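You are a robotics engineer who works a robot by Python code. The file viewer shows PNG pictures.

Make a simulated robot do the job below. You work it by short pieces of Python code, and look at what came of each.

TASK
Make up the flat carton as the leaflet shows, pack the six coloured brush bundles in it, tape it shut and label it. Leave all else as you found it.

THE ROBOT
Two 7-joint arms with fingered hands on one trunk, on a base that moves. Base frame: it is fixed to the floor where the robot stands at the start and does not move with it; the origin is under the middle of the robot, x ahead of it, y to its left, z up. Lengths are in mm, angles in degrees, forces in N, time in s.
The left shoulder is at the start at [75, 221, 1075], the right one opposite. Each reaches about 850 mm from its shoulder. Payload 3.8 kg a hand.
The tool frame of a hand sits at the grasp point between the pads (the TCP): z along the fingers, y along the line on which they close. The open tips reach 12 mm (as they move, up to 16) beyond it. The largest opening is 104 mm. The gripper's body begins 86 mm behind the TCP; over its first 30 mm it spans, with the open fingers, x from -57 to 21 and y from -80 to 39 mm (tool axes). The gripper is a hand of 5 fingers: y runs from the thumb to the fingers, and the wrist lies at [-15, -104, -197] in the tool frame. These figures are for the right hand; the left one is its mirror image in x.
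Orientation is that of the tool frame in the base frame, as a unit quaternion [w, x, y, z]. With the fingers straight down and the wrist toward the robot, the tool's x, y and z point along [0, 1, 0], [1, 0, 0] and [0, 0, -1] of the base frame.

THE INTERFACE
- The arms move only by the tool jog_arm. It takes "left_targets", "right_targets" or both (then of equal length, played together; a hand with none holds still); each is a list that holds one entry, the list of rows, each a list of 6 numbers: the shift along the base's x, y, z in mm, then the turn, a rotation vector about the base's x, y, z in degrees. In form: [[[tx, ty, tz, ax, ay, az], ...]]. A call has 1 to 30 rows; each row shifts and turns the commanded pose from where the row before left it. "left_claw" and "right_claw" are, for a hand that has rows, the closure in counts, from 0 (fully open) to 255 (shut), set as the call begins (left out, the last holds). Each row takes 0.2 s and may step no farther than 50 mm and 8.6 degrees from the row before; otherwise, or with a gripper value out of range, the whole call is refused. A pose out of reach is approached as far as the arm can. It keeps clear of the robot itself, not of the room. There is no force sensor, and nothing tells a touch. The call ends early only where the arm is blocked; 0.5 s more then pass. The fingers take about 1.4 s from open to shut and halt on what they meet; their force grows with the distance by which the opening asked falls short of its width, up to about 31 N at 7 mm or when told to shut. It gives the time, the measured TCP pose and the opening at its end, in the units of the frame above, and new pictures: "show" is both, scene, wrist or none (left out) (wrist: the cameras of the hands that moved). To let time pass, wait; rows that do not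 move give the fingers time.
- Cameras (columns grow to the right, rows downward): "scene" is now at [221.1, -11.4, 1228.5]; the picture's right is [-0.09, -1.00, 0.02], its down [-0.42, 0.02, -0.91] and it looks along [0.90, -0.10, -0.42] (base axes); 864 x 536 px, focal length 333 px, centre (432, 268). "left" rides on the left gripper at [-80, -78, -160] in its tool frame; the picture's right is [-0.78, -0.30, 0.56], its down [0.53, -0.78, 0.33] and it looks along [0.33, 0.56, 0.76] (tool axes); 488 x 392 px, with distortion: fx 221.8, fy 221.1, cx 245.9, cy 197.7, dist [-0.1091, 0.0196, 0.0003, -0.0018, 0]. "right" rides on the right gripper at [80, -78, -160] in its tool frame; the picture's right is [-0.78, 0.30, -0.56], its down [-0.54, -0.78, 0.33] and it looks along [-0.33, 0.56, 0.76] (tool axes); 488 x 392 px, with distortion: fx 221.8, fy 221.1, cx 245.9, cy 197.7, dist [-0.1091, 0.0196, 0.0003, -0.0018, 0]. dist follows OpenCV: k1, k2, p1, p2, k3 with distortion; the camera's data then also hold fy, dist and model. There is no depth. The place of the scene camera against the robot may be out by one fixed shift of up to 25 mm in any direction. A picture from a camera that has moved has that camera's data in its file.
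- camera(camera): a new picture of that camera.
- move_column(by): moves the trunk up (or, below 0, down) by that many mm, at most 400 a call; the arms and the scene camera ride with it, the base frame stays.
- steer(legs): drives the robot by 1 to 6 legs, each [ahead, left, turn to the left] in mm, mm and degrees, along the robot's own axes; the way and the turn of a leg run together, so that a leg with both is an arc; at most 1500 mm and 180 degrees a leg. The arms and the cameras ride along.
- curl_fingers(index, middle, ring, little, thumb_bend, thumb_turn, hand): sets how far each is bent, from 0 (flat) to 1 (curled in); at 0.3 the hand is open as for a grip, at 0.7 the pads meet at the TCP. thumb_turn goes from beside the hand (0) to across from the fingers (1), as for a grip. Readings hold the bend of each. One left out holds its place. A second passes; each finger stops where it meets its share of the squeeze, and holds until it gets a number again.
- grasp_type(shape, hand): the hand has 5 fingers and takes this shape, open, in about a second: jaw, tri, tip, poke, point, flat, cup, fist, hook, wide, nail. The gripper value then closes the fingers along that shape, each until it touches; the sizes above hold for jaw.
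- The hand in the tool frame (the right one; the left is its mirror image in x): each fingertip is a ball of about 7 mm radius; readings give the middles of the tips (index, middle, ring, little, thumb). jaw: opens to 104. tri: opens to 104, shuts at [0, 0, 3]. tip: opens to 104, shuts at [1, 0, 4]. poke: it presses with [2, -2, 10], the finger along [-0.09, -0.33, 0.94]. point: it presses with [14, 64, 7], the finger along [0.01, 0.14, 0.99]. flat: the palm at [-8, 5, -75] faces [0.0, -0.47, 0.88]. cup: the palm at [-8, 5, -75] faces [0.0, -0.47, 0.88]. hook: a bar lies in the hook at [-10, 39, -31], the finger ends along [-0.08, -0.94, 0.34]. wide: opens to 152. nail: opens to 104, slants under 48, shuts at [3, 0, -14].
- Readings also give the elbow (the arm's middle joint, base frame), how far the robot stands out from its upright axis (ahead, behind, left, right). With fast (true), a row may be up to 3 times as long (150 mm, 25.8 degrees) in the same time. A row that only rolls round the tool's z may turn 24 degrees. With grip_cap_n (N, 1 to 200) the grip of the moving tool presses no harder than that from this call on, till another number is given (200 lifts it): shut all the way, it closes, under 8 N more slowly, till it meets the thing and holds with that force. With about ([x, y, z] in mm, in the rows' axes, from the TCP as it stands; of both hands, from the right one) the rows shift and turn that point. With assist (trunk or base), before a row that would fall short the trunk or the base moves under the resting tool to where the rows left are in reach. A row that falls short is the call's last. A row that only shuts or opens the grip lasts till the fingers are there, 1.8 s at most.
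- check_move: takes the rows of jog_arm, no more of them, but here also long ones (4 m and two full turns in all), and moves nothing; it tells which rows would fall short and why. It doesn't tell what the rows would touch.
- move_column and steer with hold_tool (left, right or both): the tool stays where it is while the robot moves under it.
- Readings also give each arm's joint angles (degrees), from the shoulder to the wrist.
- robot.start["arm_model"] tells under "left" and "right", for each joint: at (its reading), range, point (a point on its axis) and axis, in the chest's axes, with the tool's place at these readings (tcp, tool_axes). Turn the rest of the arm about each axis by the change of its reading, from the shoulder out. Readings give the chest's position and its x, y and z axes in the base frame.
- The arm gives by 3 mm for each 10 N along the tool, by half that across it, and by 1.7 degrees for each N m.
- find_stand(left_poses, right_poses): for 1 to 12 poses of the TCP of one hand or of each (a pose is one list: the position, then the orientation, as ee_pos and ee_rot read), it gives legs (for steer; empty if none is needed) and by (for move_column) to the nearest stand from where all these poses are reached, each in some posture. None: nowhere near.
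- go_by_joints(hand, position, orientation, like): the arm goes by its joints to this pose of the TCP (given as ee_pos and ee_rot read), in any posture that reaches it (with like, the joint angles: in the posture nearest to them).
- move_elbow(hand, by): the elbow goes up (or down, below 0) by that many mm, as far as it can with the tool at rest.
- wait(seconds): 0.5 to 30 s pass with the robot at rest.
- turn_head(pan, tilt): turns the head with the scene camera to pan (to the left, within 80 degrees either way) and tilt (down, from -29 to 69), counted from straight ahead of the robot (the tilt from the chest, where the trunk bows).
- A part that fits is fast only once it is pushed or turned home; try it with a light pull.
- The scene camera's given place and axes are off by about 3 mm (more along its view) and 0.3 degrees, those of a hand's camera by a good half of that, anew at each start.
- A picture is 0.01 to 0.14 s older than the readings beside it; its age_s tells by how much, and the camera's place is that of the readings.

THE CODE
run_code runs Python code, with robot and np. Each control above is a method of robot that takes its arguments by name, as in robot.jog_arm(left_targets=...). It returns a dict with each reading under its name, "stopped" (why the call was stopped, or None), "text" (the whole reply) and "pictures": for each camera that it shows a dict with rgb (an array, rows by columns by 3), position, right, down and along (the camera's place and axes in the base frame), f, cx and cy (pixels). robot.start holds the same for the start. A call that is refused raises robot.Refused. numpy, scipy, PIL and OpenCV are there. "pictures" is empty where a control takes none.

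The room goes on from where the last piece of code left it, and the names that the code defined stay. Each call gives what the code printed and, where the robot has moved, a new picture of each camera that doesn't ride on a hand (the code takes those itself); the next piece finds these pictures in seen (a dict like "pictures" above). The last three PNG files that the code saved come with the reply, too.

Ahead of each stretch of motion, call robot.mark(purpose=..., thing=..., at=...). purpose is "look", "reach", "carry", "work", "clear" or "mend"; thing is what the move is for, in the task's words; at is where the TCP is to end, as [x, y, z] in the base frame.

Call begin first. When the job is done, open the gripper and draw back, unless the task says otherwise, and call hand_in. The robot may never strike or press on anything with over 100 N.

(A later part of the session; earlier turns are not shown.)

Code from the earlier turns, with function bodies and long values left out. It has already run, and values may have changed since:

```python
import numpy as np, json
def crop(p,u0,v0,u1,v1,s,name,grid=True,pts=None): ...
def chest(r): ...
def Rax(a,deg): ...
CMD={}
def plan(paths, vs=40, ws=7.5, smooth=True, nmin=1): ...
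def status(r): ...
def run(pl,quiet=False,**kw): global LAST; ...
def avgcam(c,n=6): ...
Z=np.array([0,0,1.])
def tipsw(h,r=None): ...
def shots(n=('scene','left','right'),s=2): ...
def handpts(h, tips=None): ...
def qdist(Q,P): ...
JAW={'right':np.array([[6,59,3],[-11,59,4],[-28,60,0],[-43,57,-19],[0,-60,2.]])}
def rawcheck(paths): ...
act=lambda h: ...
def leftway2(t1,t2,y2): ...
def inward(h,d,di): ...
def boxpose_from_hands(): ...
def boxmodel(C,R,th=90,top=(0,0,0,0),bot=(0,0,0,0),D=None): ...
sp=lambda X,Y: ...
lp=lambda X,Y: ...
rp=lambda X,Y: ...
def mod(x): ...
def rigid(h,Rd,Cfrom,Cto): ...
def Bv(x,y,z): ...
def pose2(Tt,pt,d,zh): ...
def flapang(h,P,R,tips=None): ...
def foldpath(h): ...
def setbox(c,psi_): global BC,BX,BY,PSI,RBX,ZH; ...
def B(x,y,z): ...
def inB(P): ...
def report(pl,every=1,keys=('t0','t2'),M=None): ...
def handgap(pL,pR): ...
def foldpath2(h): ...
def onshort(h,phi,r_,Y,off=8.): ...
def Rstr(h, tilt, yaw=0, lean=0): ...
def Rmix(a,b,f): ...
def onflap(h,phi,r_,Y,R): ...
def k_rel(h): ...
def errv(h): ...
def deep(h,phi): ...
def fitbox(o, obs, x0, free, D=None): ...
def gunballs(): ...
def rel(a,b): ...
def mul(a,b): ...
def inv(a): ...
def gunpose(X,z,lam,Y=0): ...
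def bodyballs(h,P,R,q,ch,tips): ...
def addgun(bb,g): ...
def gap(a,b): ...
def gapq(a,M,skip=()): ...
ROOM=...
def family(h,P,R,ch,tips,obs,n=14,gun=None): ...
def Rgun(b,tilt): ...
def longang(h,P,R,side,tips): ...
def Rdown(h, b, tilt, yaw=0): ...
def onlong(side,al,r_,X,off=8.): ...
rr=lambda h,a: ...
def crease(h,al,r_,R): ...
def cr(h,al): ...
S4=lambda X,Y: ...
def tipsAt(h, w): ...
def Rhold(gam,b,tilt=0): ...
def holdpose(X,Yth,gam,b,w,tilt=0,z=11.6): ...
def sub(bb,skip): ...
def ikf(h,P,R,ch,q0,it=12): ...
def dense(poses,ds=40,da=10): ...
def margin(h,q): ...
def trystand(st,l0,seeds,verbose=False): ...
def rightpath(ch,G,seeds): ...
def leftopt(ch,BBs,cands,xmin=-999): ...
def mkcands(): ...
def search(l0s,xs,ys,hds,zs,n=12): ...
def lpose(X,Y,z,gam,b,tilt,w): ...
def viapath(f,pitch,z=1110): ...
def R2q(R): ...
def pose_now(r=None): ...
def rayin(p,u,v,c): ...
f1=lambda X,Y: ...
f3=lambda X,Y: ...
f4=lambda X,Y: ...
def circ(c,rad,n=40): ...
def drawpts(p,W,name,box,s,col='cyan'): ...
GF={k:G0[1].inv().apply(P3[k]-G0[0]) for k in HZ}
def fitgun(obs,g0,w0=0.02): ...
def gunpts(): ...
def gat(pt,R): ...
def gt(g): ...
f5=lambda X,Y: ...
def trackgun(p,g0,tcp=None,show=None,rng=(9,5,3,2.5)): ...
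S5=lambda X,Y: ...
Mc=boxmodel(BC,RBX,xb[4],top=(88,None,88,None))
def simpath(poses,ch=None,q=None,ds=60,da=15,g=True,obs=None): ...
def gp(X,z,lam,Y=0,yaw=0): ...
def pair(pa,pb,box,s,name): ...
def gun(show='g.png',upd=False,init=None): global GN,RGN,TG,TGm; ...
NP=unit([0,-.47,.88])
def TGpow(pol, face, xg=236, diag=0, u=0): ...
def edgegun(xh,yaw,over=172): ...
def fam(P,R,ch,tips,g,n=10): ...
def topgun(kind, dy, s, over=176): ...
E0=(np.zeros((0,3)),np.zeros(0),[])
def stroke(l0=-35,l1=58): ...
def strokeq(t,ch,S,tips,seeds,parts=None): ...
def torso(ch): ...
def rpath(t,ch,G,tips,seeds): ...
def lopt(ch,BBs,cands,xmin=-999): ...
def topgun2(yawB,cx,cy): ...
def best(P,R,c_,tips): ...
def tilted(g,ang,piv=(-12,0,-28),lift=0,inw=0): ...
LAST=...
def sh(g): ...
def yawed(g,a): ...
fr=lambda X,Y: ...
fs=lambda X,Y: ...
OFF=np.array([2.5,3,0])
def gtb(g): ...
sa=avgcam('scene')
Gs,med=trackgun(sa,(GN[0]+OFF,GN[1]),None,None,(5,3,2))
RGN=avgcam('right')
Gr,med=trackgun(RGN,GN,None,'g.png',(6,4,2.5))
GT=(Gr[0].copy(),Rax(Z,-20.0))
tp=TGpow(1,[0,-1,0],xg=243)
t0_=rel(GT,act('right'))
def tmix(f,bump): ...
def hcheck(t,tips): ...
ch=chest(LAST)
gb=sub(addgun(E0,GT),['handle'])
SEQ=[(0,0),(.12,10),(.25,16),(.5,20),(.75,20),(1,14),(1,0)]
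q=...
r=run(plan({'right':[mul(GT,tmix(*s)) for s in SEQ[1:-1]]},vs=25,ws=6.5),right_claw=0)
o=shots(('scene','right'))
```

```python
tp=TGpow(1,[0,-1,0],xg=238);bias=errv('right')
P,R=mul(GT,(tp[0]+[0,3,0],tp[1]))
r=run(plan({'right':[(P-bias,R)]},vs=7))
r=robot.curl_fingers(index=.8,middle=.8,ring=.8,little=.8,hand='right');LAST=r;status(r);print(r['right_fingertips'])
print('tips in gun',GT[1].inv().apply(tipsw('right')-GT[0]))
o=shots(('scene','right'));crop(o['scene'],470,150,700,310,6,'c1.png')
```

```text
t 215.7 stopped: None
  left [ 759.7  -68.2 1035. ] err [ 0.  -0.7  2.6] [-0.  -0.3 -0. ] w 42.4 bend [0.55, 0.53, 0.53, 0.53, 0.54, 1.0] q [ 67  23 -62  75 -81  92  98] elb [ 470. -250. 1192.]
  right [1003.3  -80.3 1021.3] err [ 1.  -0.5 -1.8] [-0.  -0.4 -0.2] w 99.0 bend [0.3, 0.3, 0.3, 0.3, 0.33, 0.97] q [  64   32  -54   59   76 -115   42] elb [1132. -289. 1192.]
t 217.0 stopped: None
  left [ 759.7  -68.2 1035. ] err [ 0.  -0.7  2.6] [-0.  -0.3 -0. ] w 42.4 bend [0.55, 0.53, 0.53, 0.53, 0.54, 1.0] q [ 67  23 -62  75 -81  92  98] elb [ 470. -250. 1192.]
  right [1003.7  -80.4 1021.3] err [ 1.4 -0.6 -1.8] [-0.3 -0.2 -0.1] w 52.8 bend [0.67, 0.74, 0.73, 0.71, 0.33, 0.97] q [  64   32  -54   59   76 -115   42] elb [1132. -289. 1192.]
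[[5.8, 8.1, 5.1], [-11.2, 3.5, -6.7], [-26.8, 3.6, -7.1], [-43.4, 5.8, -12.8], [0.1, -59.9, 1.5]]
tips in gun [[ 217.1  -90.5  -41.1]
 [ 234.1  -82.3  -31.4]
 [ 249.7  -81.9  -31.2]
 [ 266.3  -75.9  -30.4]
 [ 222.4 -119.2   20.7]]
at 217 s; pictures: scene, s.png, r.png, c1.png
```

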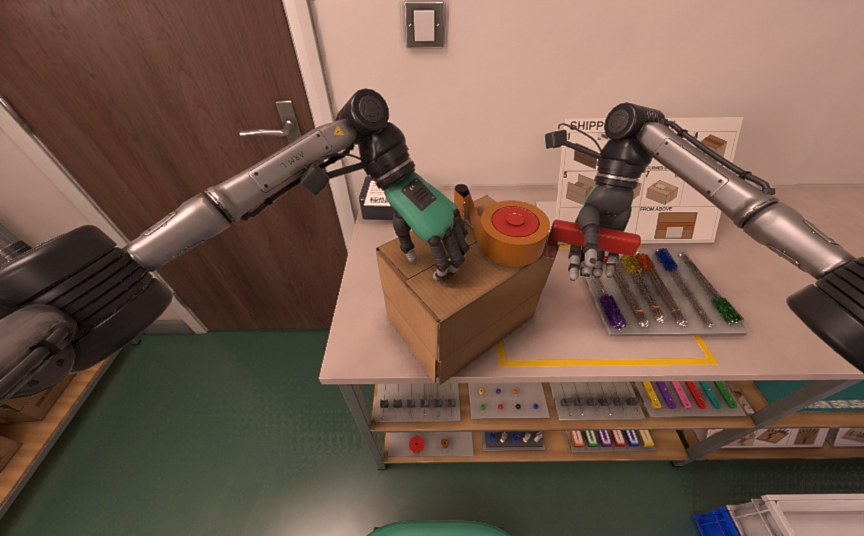

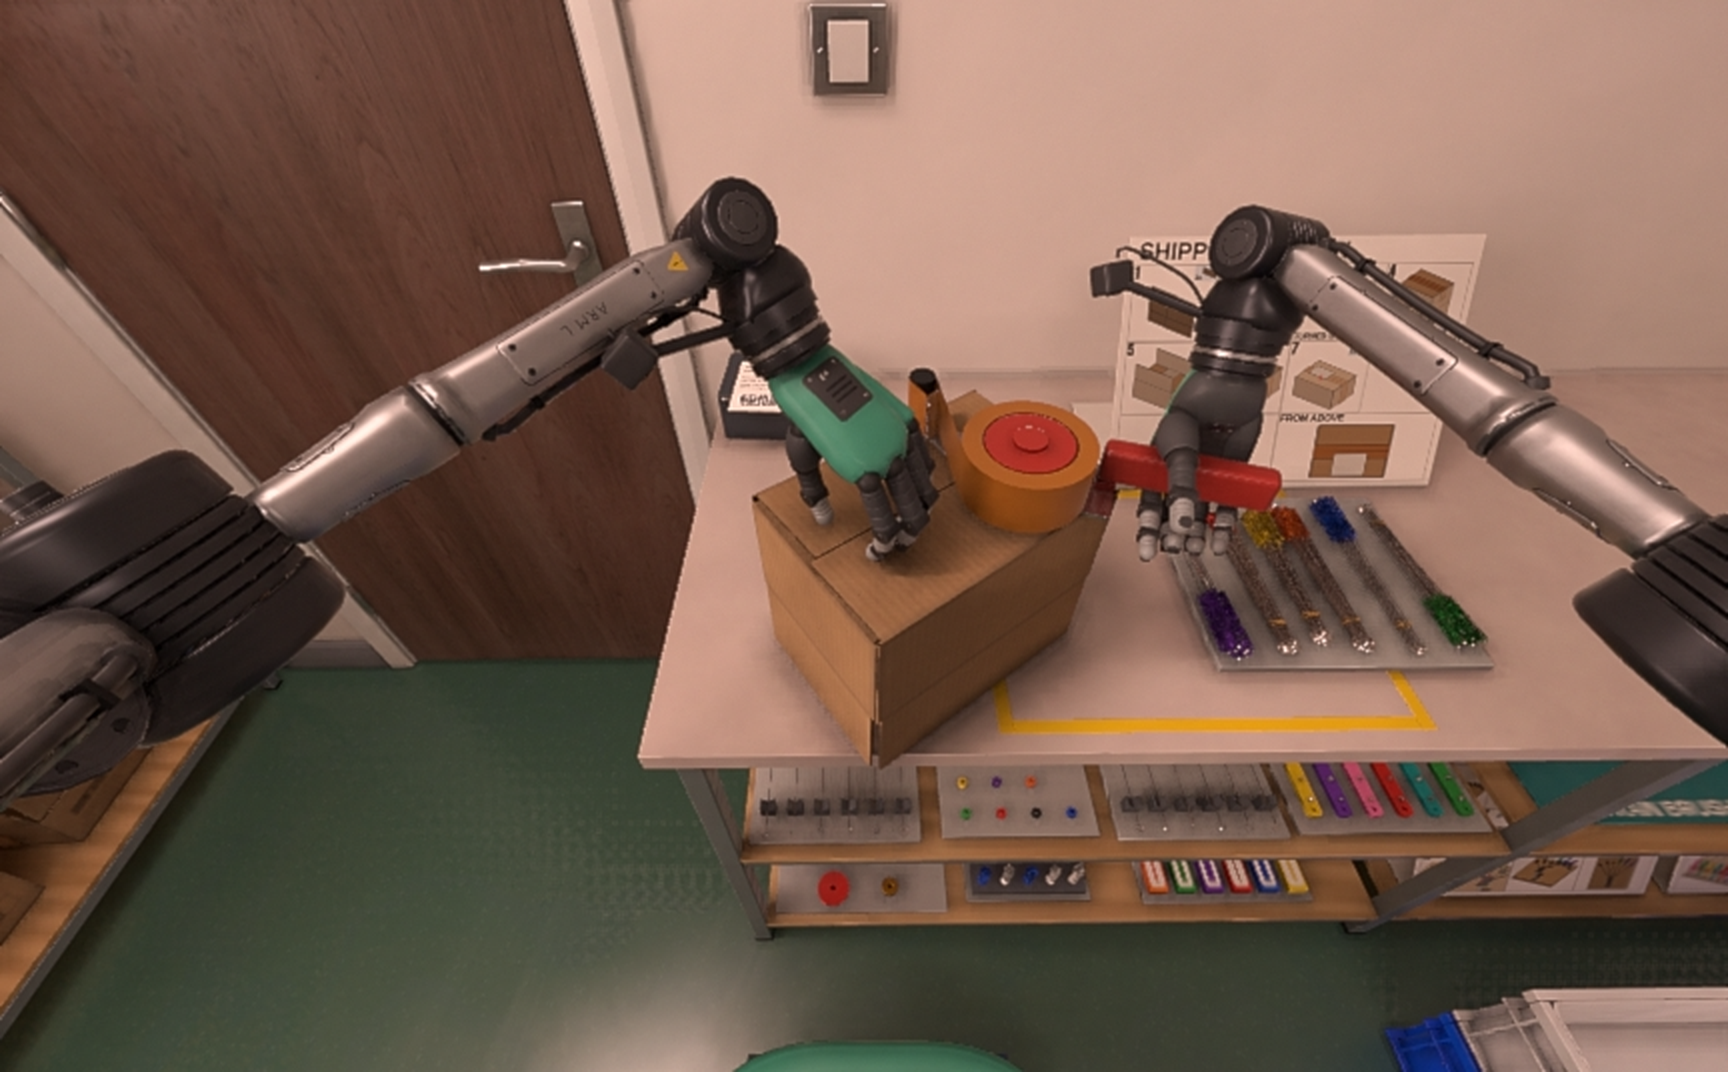

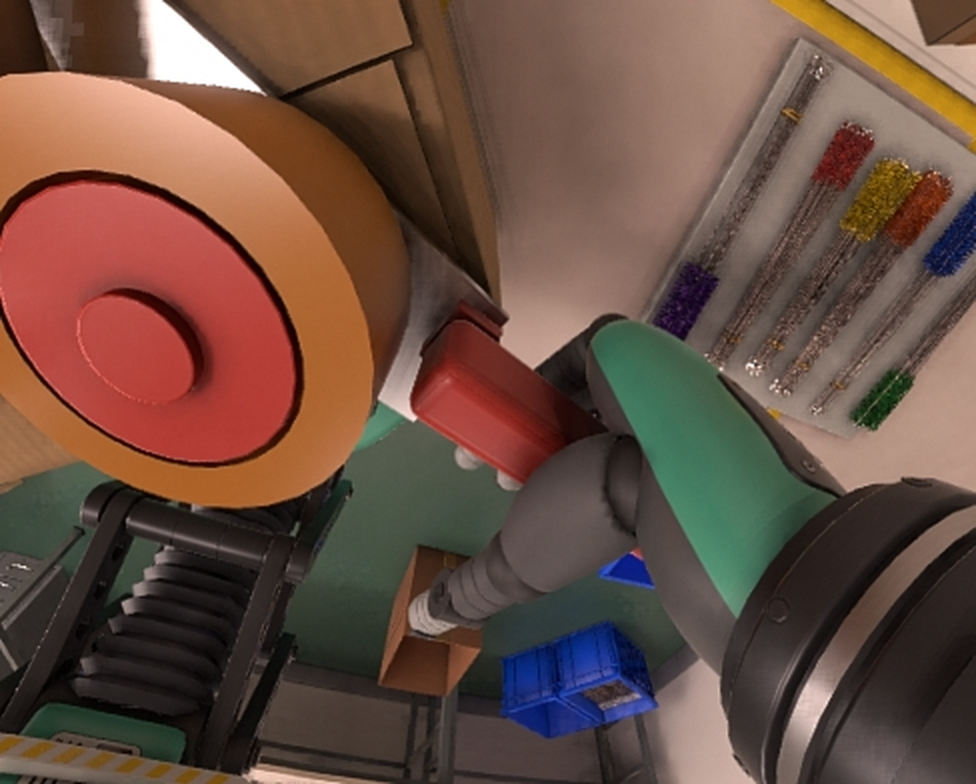

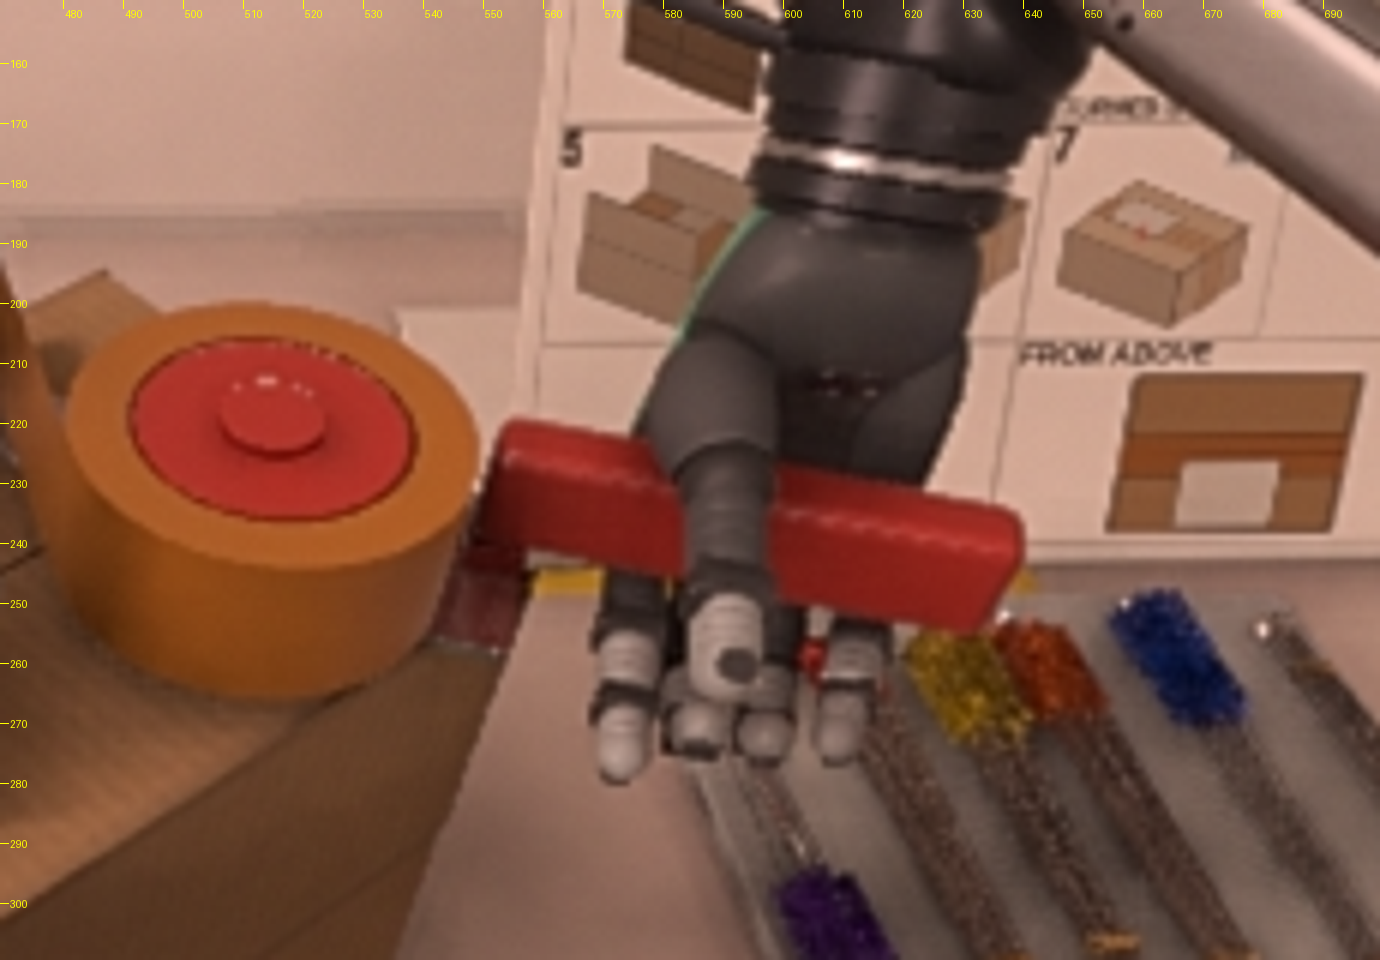

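```python
def read():
    global LAST
    r=robot.check_move(right_targets=[[[0,0,0,0,0,0]]]);return r
r=read();print(r['text'][:1200])
RGN=avgcam('right')
def gunpts2(): 
    return np.vstack([gunpts(),[[x,y,z] for x in np.linspace(166,294,17) for y in(-46.5,-24.5) for z in(-15,15)],[[*GF['plate']]]])
Gr2,med=trackgun(RGN,GT,None,None,(6,4,2.5));print(med,Gr2[0]-GT[0],np.degrees((Gr2[1]*GT[1].inv()).as_rotvec()))
drawpts(RGN,GT[1].apply(gunpts2())+GT[0],'g.png',(0,20,340,320),4)
```

```text
every row is in reach
right fingertips at the last pose, as now bent (base frame): [[997.0, -78.0, 1013.0], [1017.0, -76.0, 1022.0], [1032.0, -82.0, 1023.0], [1049.0, -82.0, 1023.0], [994.0, -108.0, 1074.0]]
1.1223971766628136 [ 0.4 -0.1  0.2] [ 0.  -0.2 -0.8]
at 217 s; pictures: scene, g.png
```

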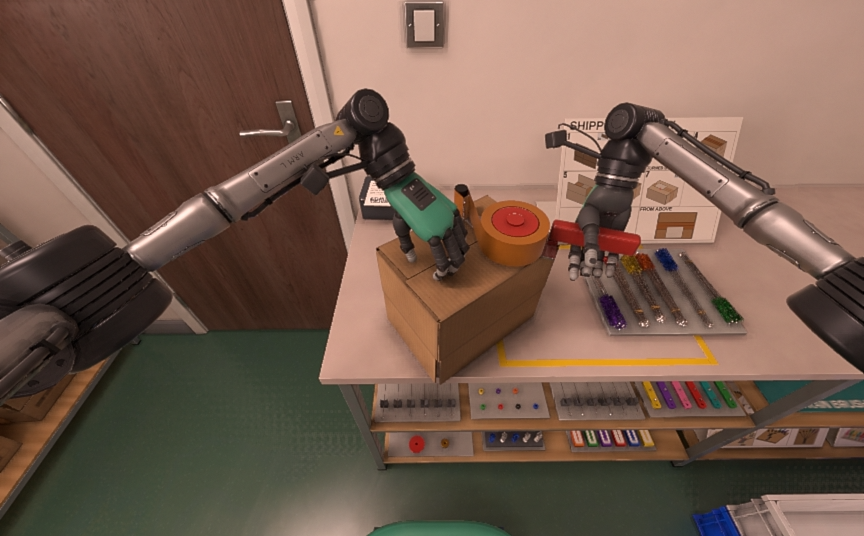

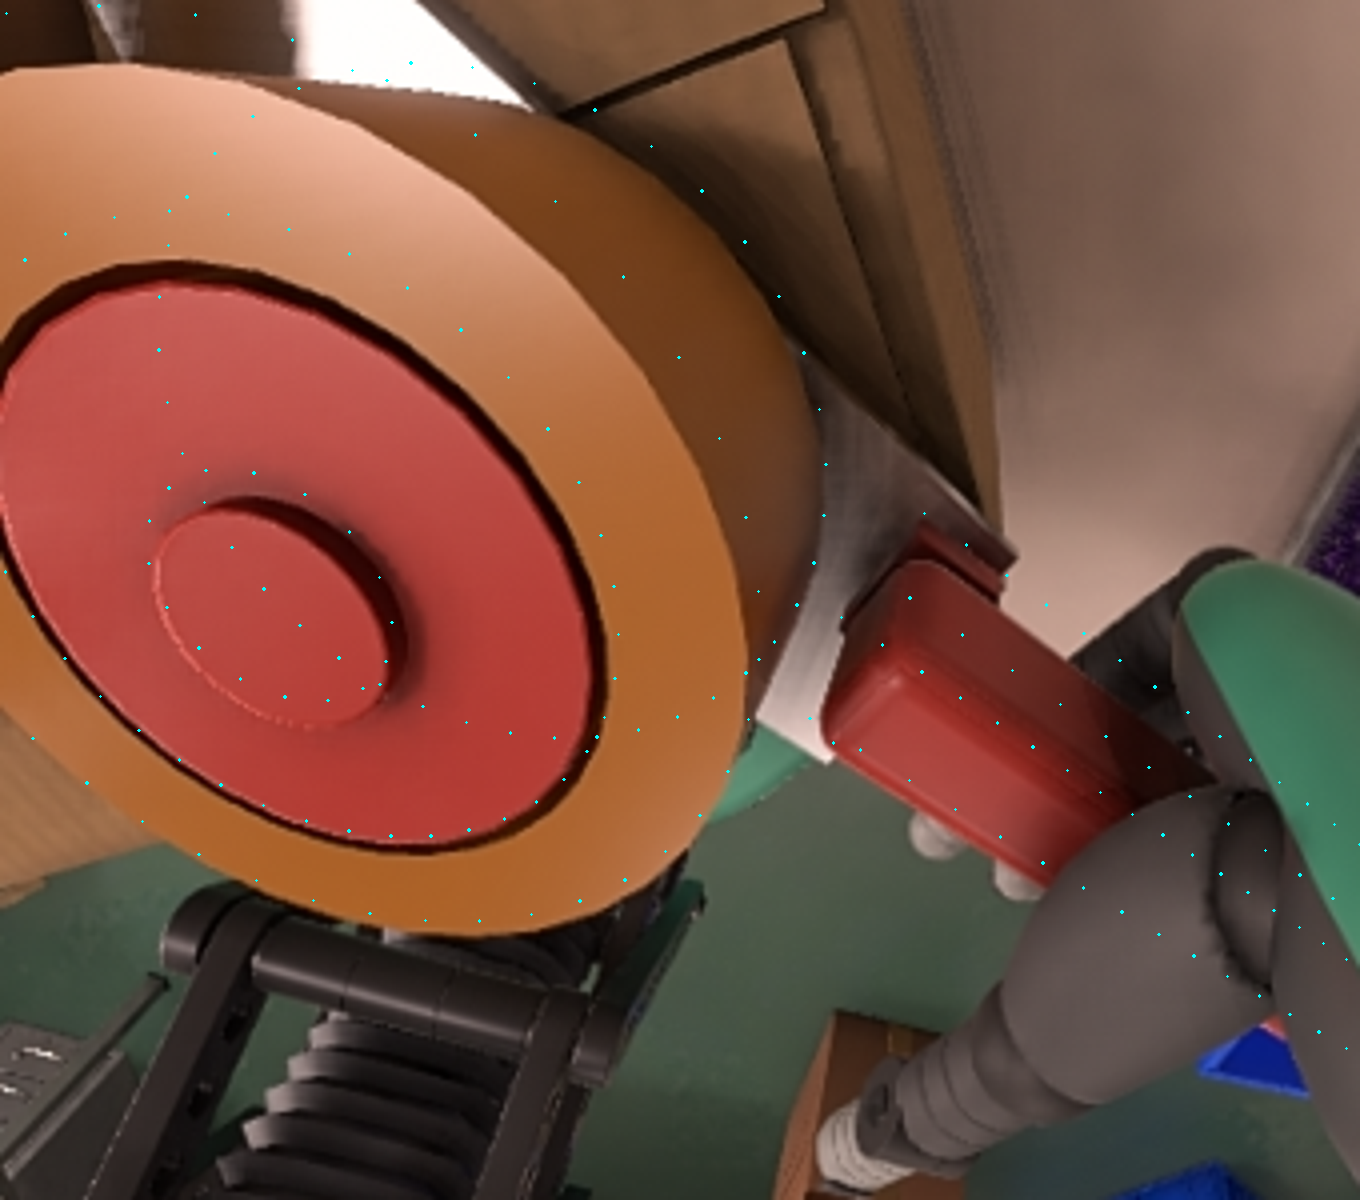

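```python
P,R=CMD['right']
r=run(plan({'right':[(P+GT[1].apply([0,-5,-4]),R)]},vs=5),quiet=True)
r=robot.curl_fingers(index=1,middle=1,ring=1,little=1,hand='right');print(r['right_bend'])
r=robot.wait(seconds=1.5);LAST=r;status(r);print(r['right_fingertips'])
print('tips in gun',GT[1].inv().apply(tipsw('right')-GT[0]))
o=shots(('scene','right'));crop(o['scene'],470,150,700,310,6,'c1.png')
```

```text
[0.79, 0.91, 0.91, 0.78, 0.35, 0.98]
t 220.4 stopped: None
  left [ 759.4  -67.6 1035.7] err [-0.3 -0.1  3.3] [-0.  -0.3  0.1] w 43.8 bend [0.53, 0.53, 0.53, 0.53, 0.53, 1.0] q [ 66  23 -62  74 -81  92  97] elb [ 468. -248. 1191.]
  right [1001.3  -83.6 1017.8] err [ 0.7  0.9 -1.3] [ 0.2 -0.1  0.3] w 36.5 bend [0.88, 0.95, 0.93, 0.79, 0.36, 1.0] q [  65   33  -58   61   79 -112   42] elb [1141. -290. 1199.]
[[3.7, -18.1, -31.6], [-9.8, -15.4, -48.1], [-23.8, -20.6, -49.9], [-34.3, -9.9, -24.7], [1.7, -57.0, 2.2]]
tips in gun [[ 217.9  -74.4   -4.1]
 [ 231.3  -58.6    1.4]
 [ 245.4  -59.4    6.8]
 [ 255.9  -76.4  -14.6]
 [ 220.2 -122.6   14.1]]
at 220 s; pictures: scene, s.png, r.png, c1.png
```

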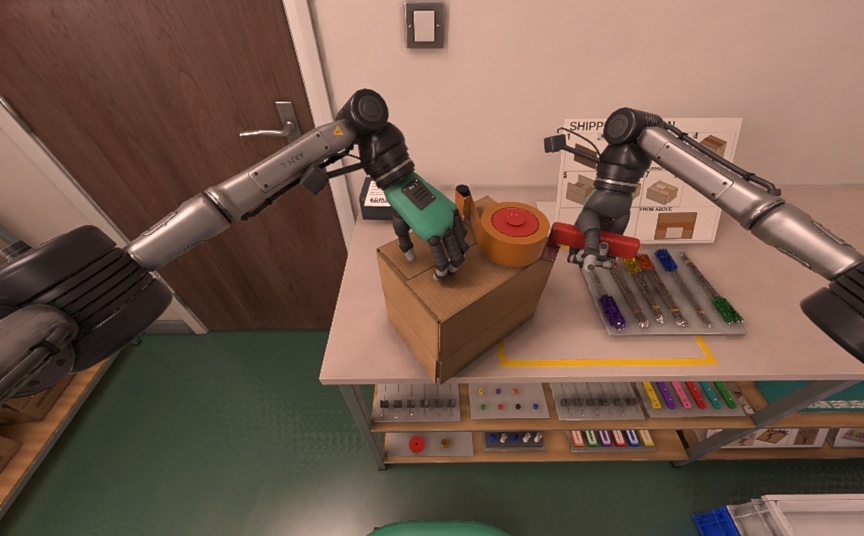

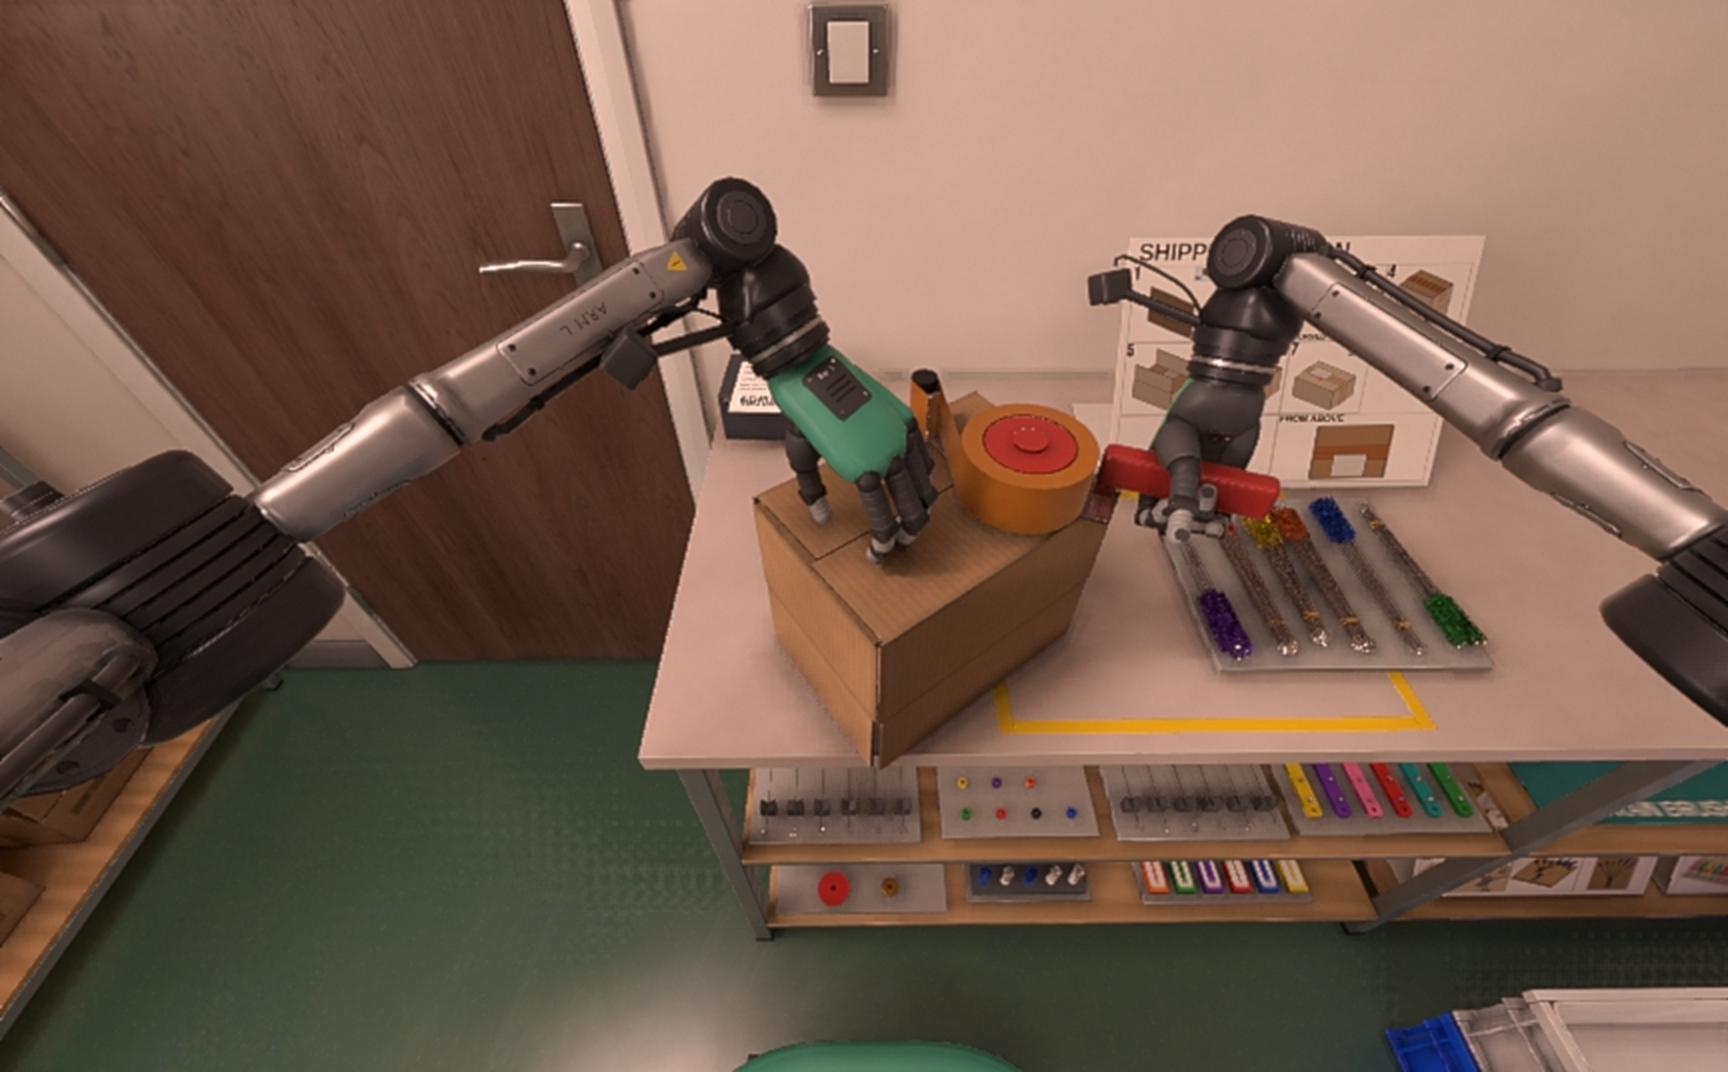

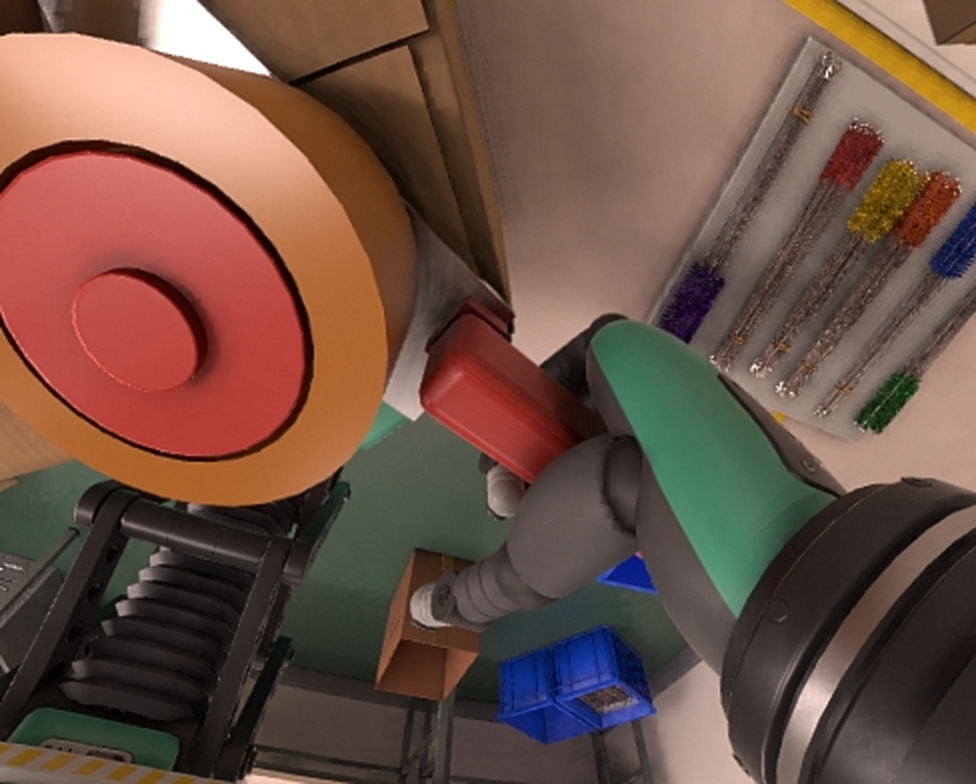

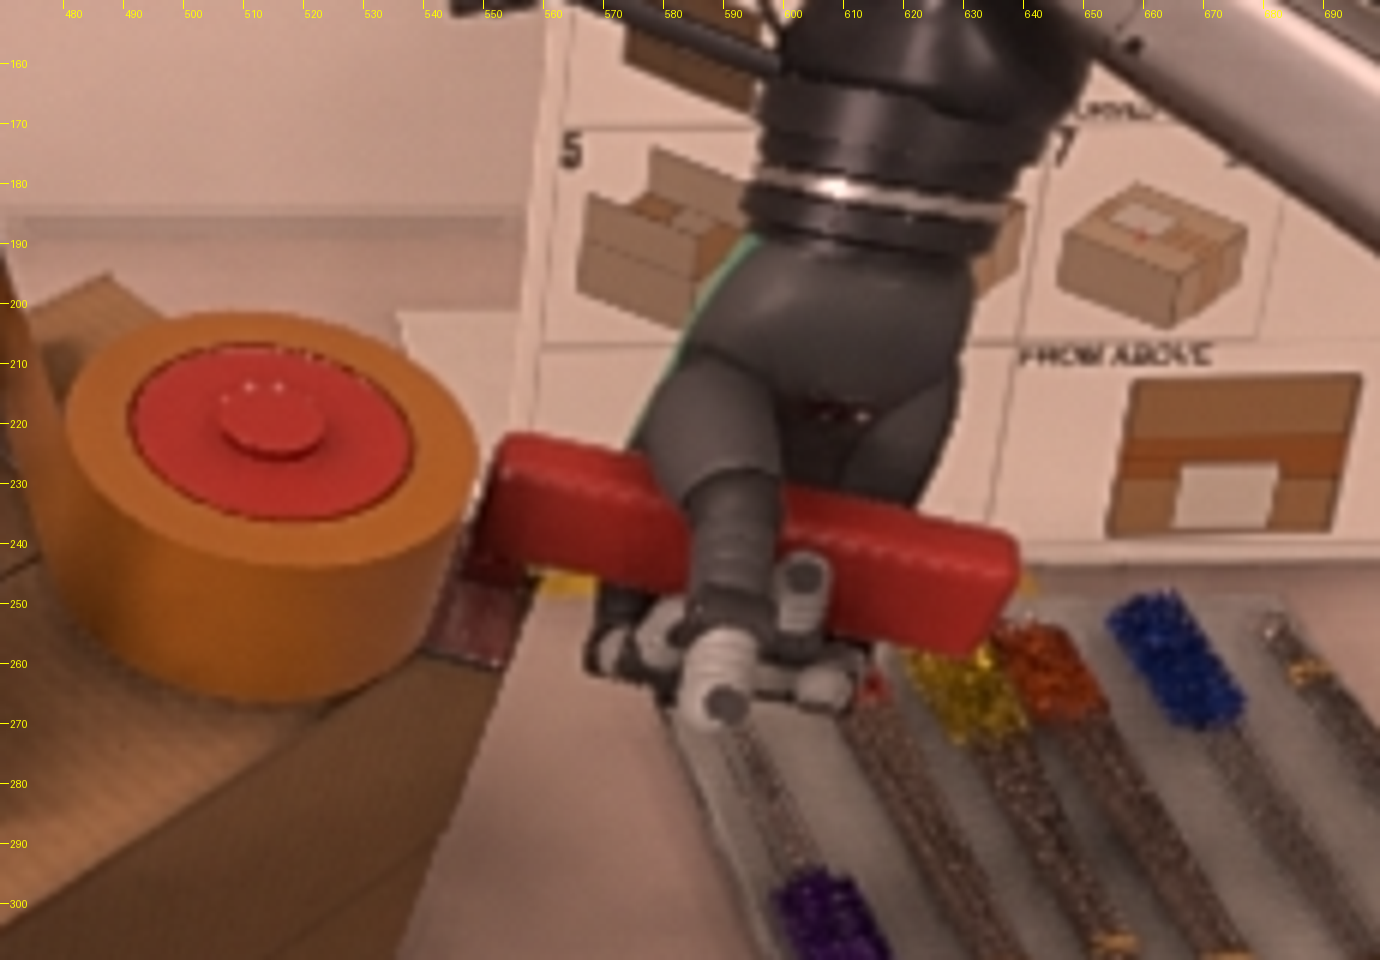

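```python
r=robot.curl_fingers(thumb_bend=.1,hand='right');print(r['right_bend'])
r=robot.curl_fingers(index=1,middle=1,ring=1,little=1,hand='right');print(r['right_bend'])
r=robot.wait(seconds=1.2);LAST=r;status(r);print(r['right_fingertips'])
print('tips in gun',GT[1].inv().apply(tipsw('right')-GT[0]))
o=shots(('right',));sa=avgcam('scene');crop(sa,470,150,700,310,6,'c1.png')
```

```text
[0.95, 0.94, 0.93, 0.79, 0.0, 1.0]
[0.98, 0.97, 0.96, 0.82, 0.0, 1.0]
t 224.2 stopped: None
  left [ 759.5  -67.8 1035.8] err [-0.2 -0.3  3.4] [-0.1 -0.4  0.1] w 43.5 bend [0.53, 0.53, 0.53, 0.53, 0.53, 1.0] q [ 66  23 -62  74 -81  92  97] elb [ 469. -248. 1193.]
  right [1001.1  -83.6 1018.2] err [ 0.5  0.9 -0.9] [0.3 0.1 0.7] w 71.2 bend [0.98, 0.98, 0.96, 0.82, 0.0, 1.0] q [  65   34  -58   62   79 -112   42] elb [1139. -290. 1195.]
[[5.2, -6.8, -54.4], [-9.0, -12.1, -54.1], [-22.9, -16.7, -56.4], [-36.0, -13.6, -29.6], [-4.6, -78.6, -8.0]]
tips in gun [[ 215.8  -49.1   -2.7]
 [ 230.1  -51.7    1.7]
 [ 244.   -51.7    6.8]
 [ 257.3  -73.7   -8.7]
 [ 226.7 -123.9   38.4]]
at 224 s; pictures: scene, r.png, c1.png
```

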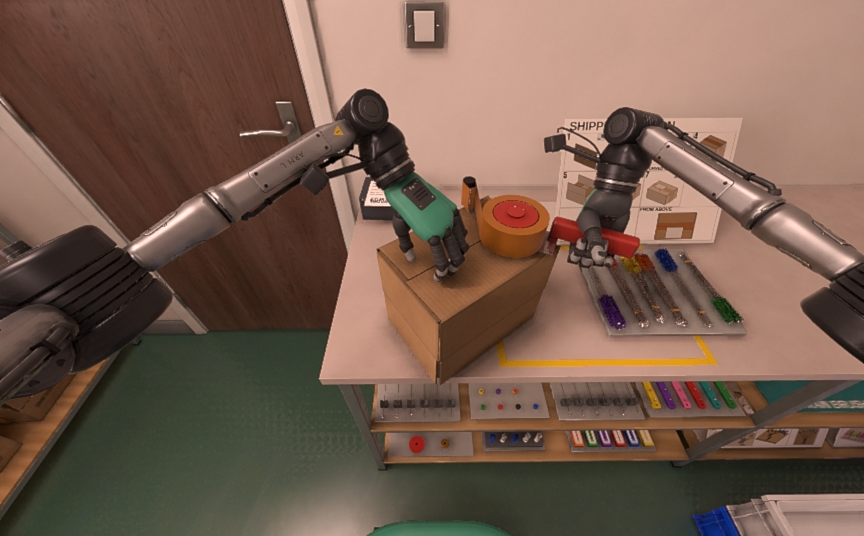

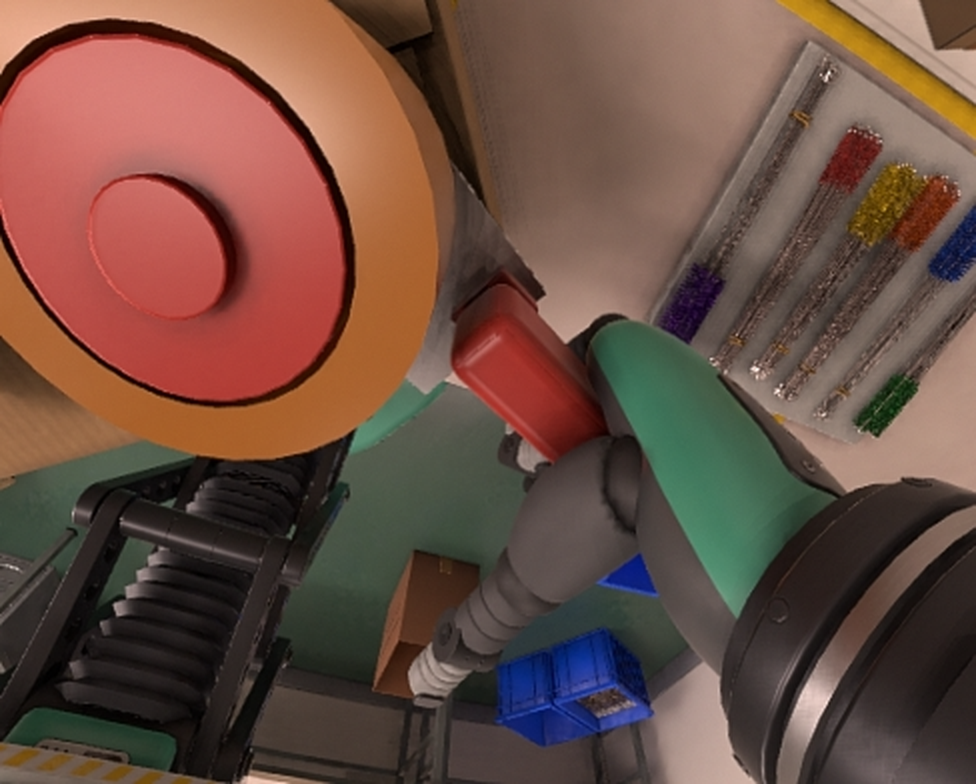

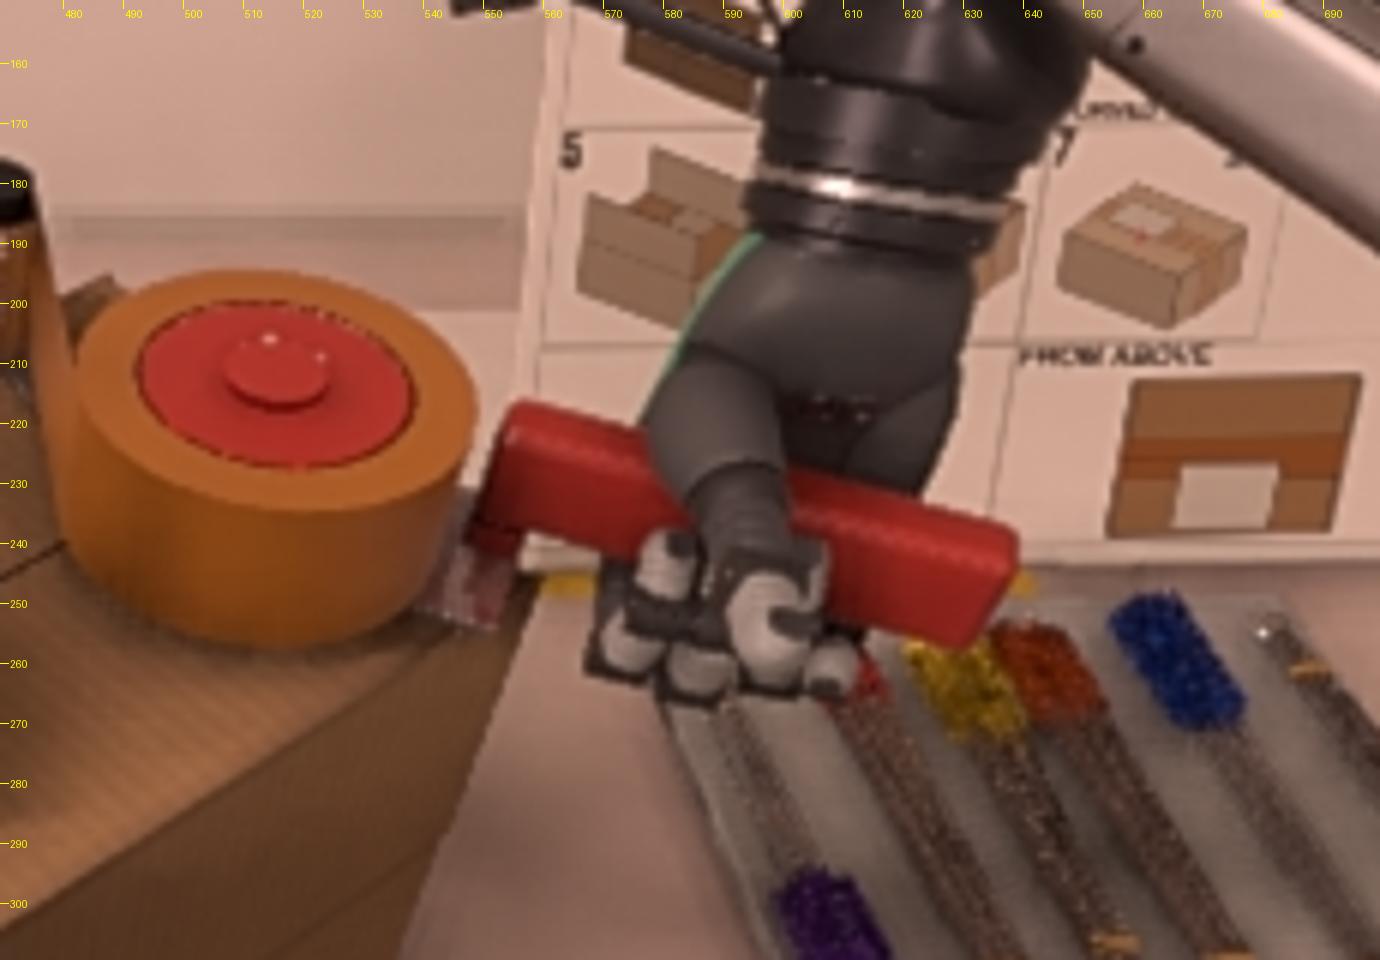

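```python
r=robot.curl_fingers(thumb_bend=.5,hand='right');LAST=r;status(r);print(r['right_fingertips'])
sa=avgcam('scene');RGN=avgcam('right');crop(sa,440,160,660,290,6,'c1.png');crop(RGN,0,0,330,280,4,'c2.png')
```

```text
t 225.2 stopped: None
  left [ 759.3  -68.  1035.4] err [-0.4 -0.5  3. ] [-0.  -0.3  0.1] w 44.1 bend [0.53, 0.53, 0.53, 0.53, 0.53, 1.0] q [ 66  23 -62  74 -81  92  97] elb [ 469. -248. 1193.]
  right [1000.9  -83.5 1018.1] err [ 0.3  1.  -1. ] [ 0.5 -0.1  0.5] w 70.6 bend [0.99, 0.98, 0.96, 0.82, 0.0, 1.0] q [  65   34  -58   62   79 -112   42] elb [1139. -290. 1195.]
[[5.0, -6.7, -55.5], [-9.4, -12.0, -53.3], [-22.9, -16.7, -56.4], [-36.0, -13.6, -29.6], [-4.2, -77.7, -7.8]]
at 225 s; pictures: scene, c1.png, c2.png
```

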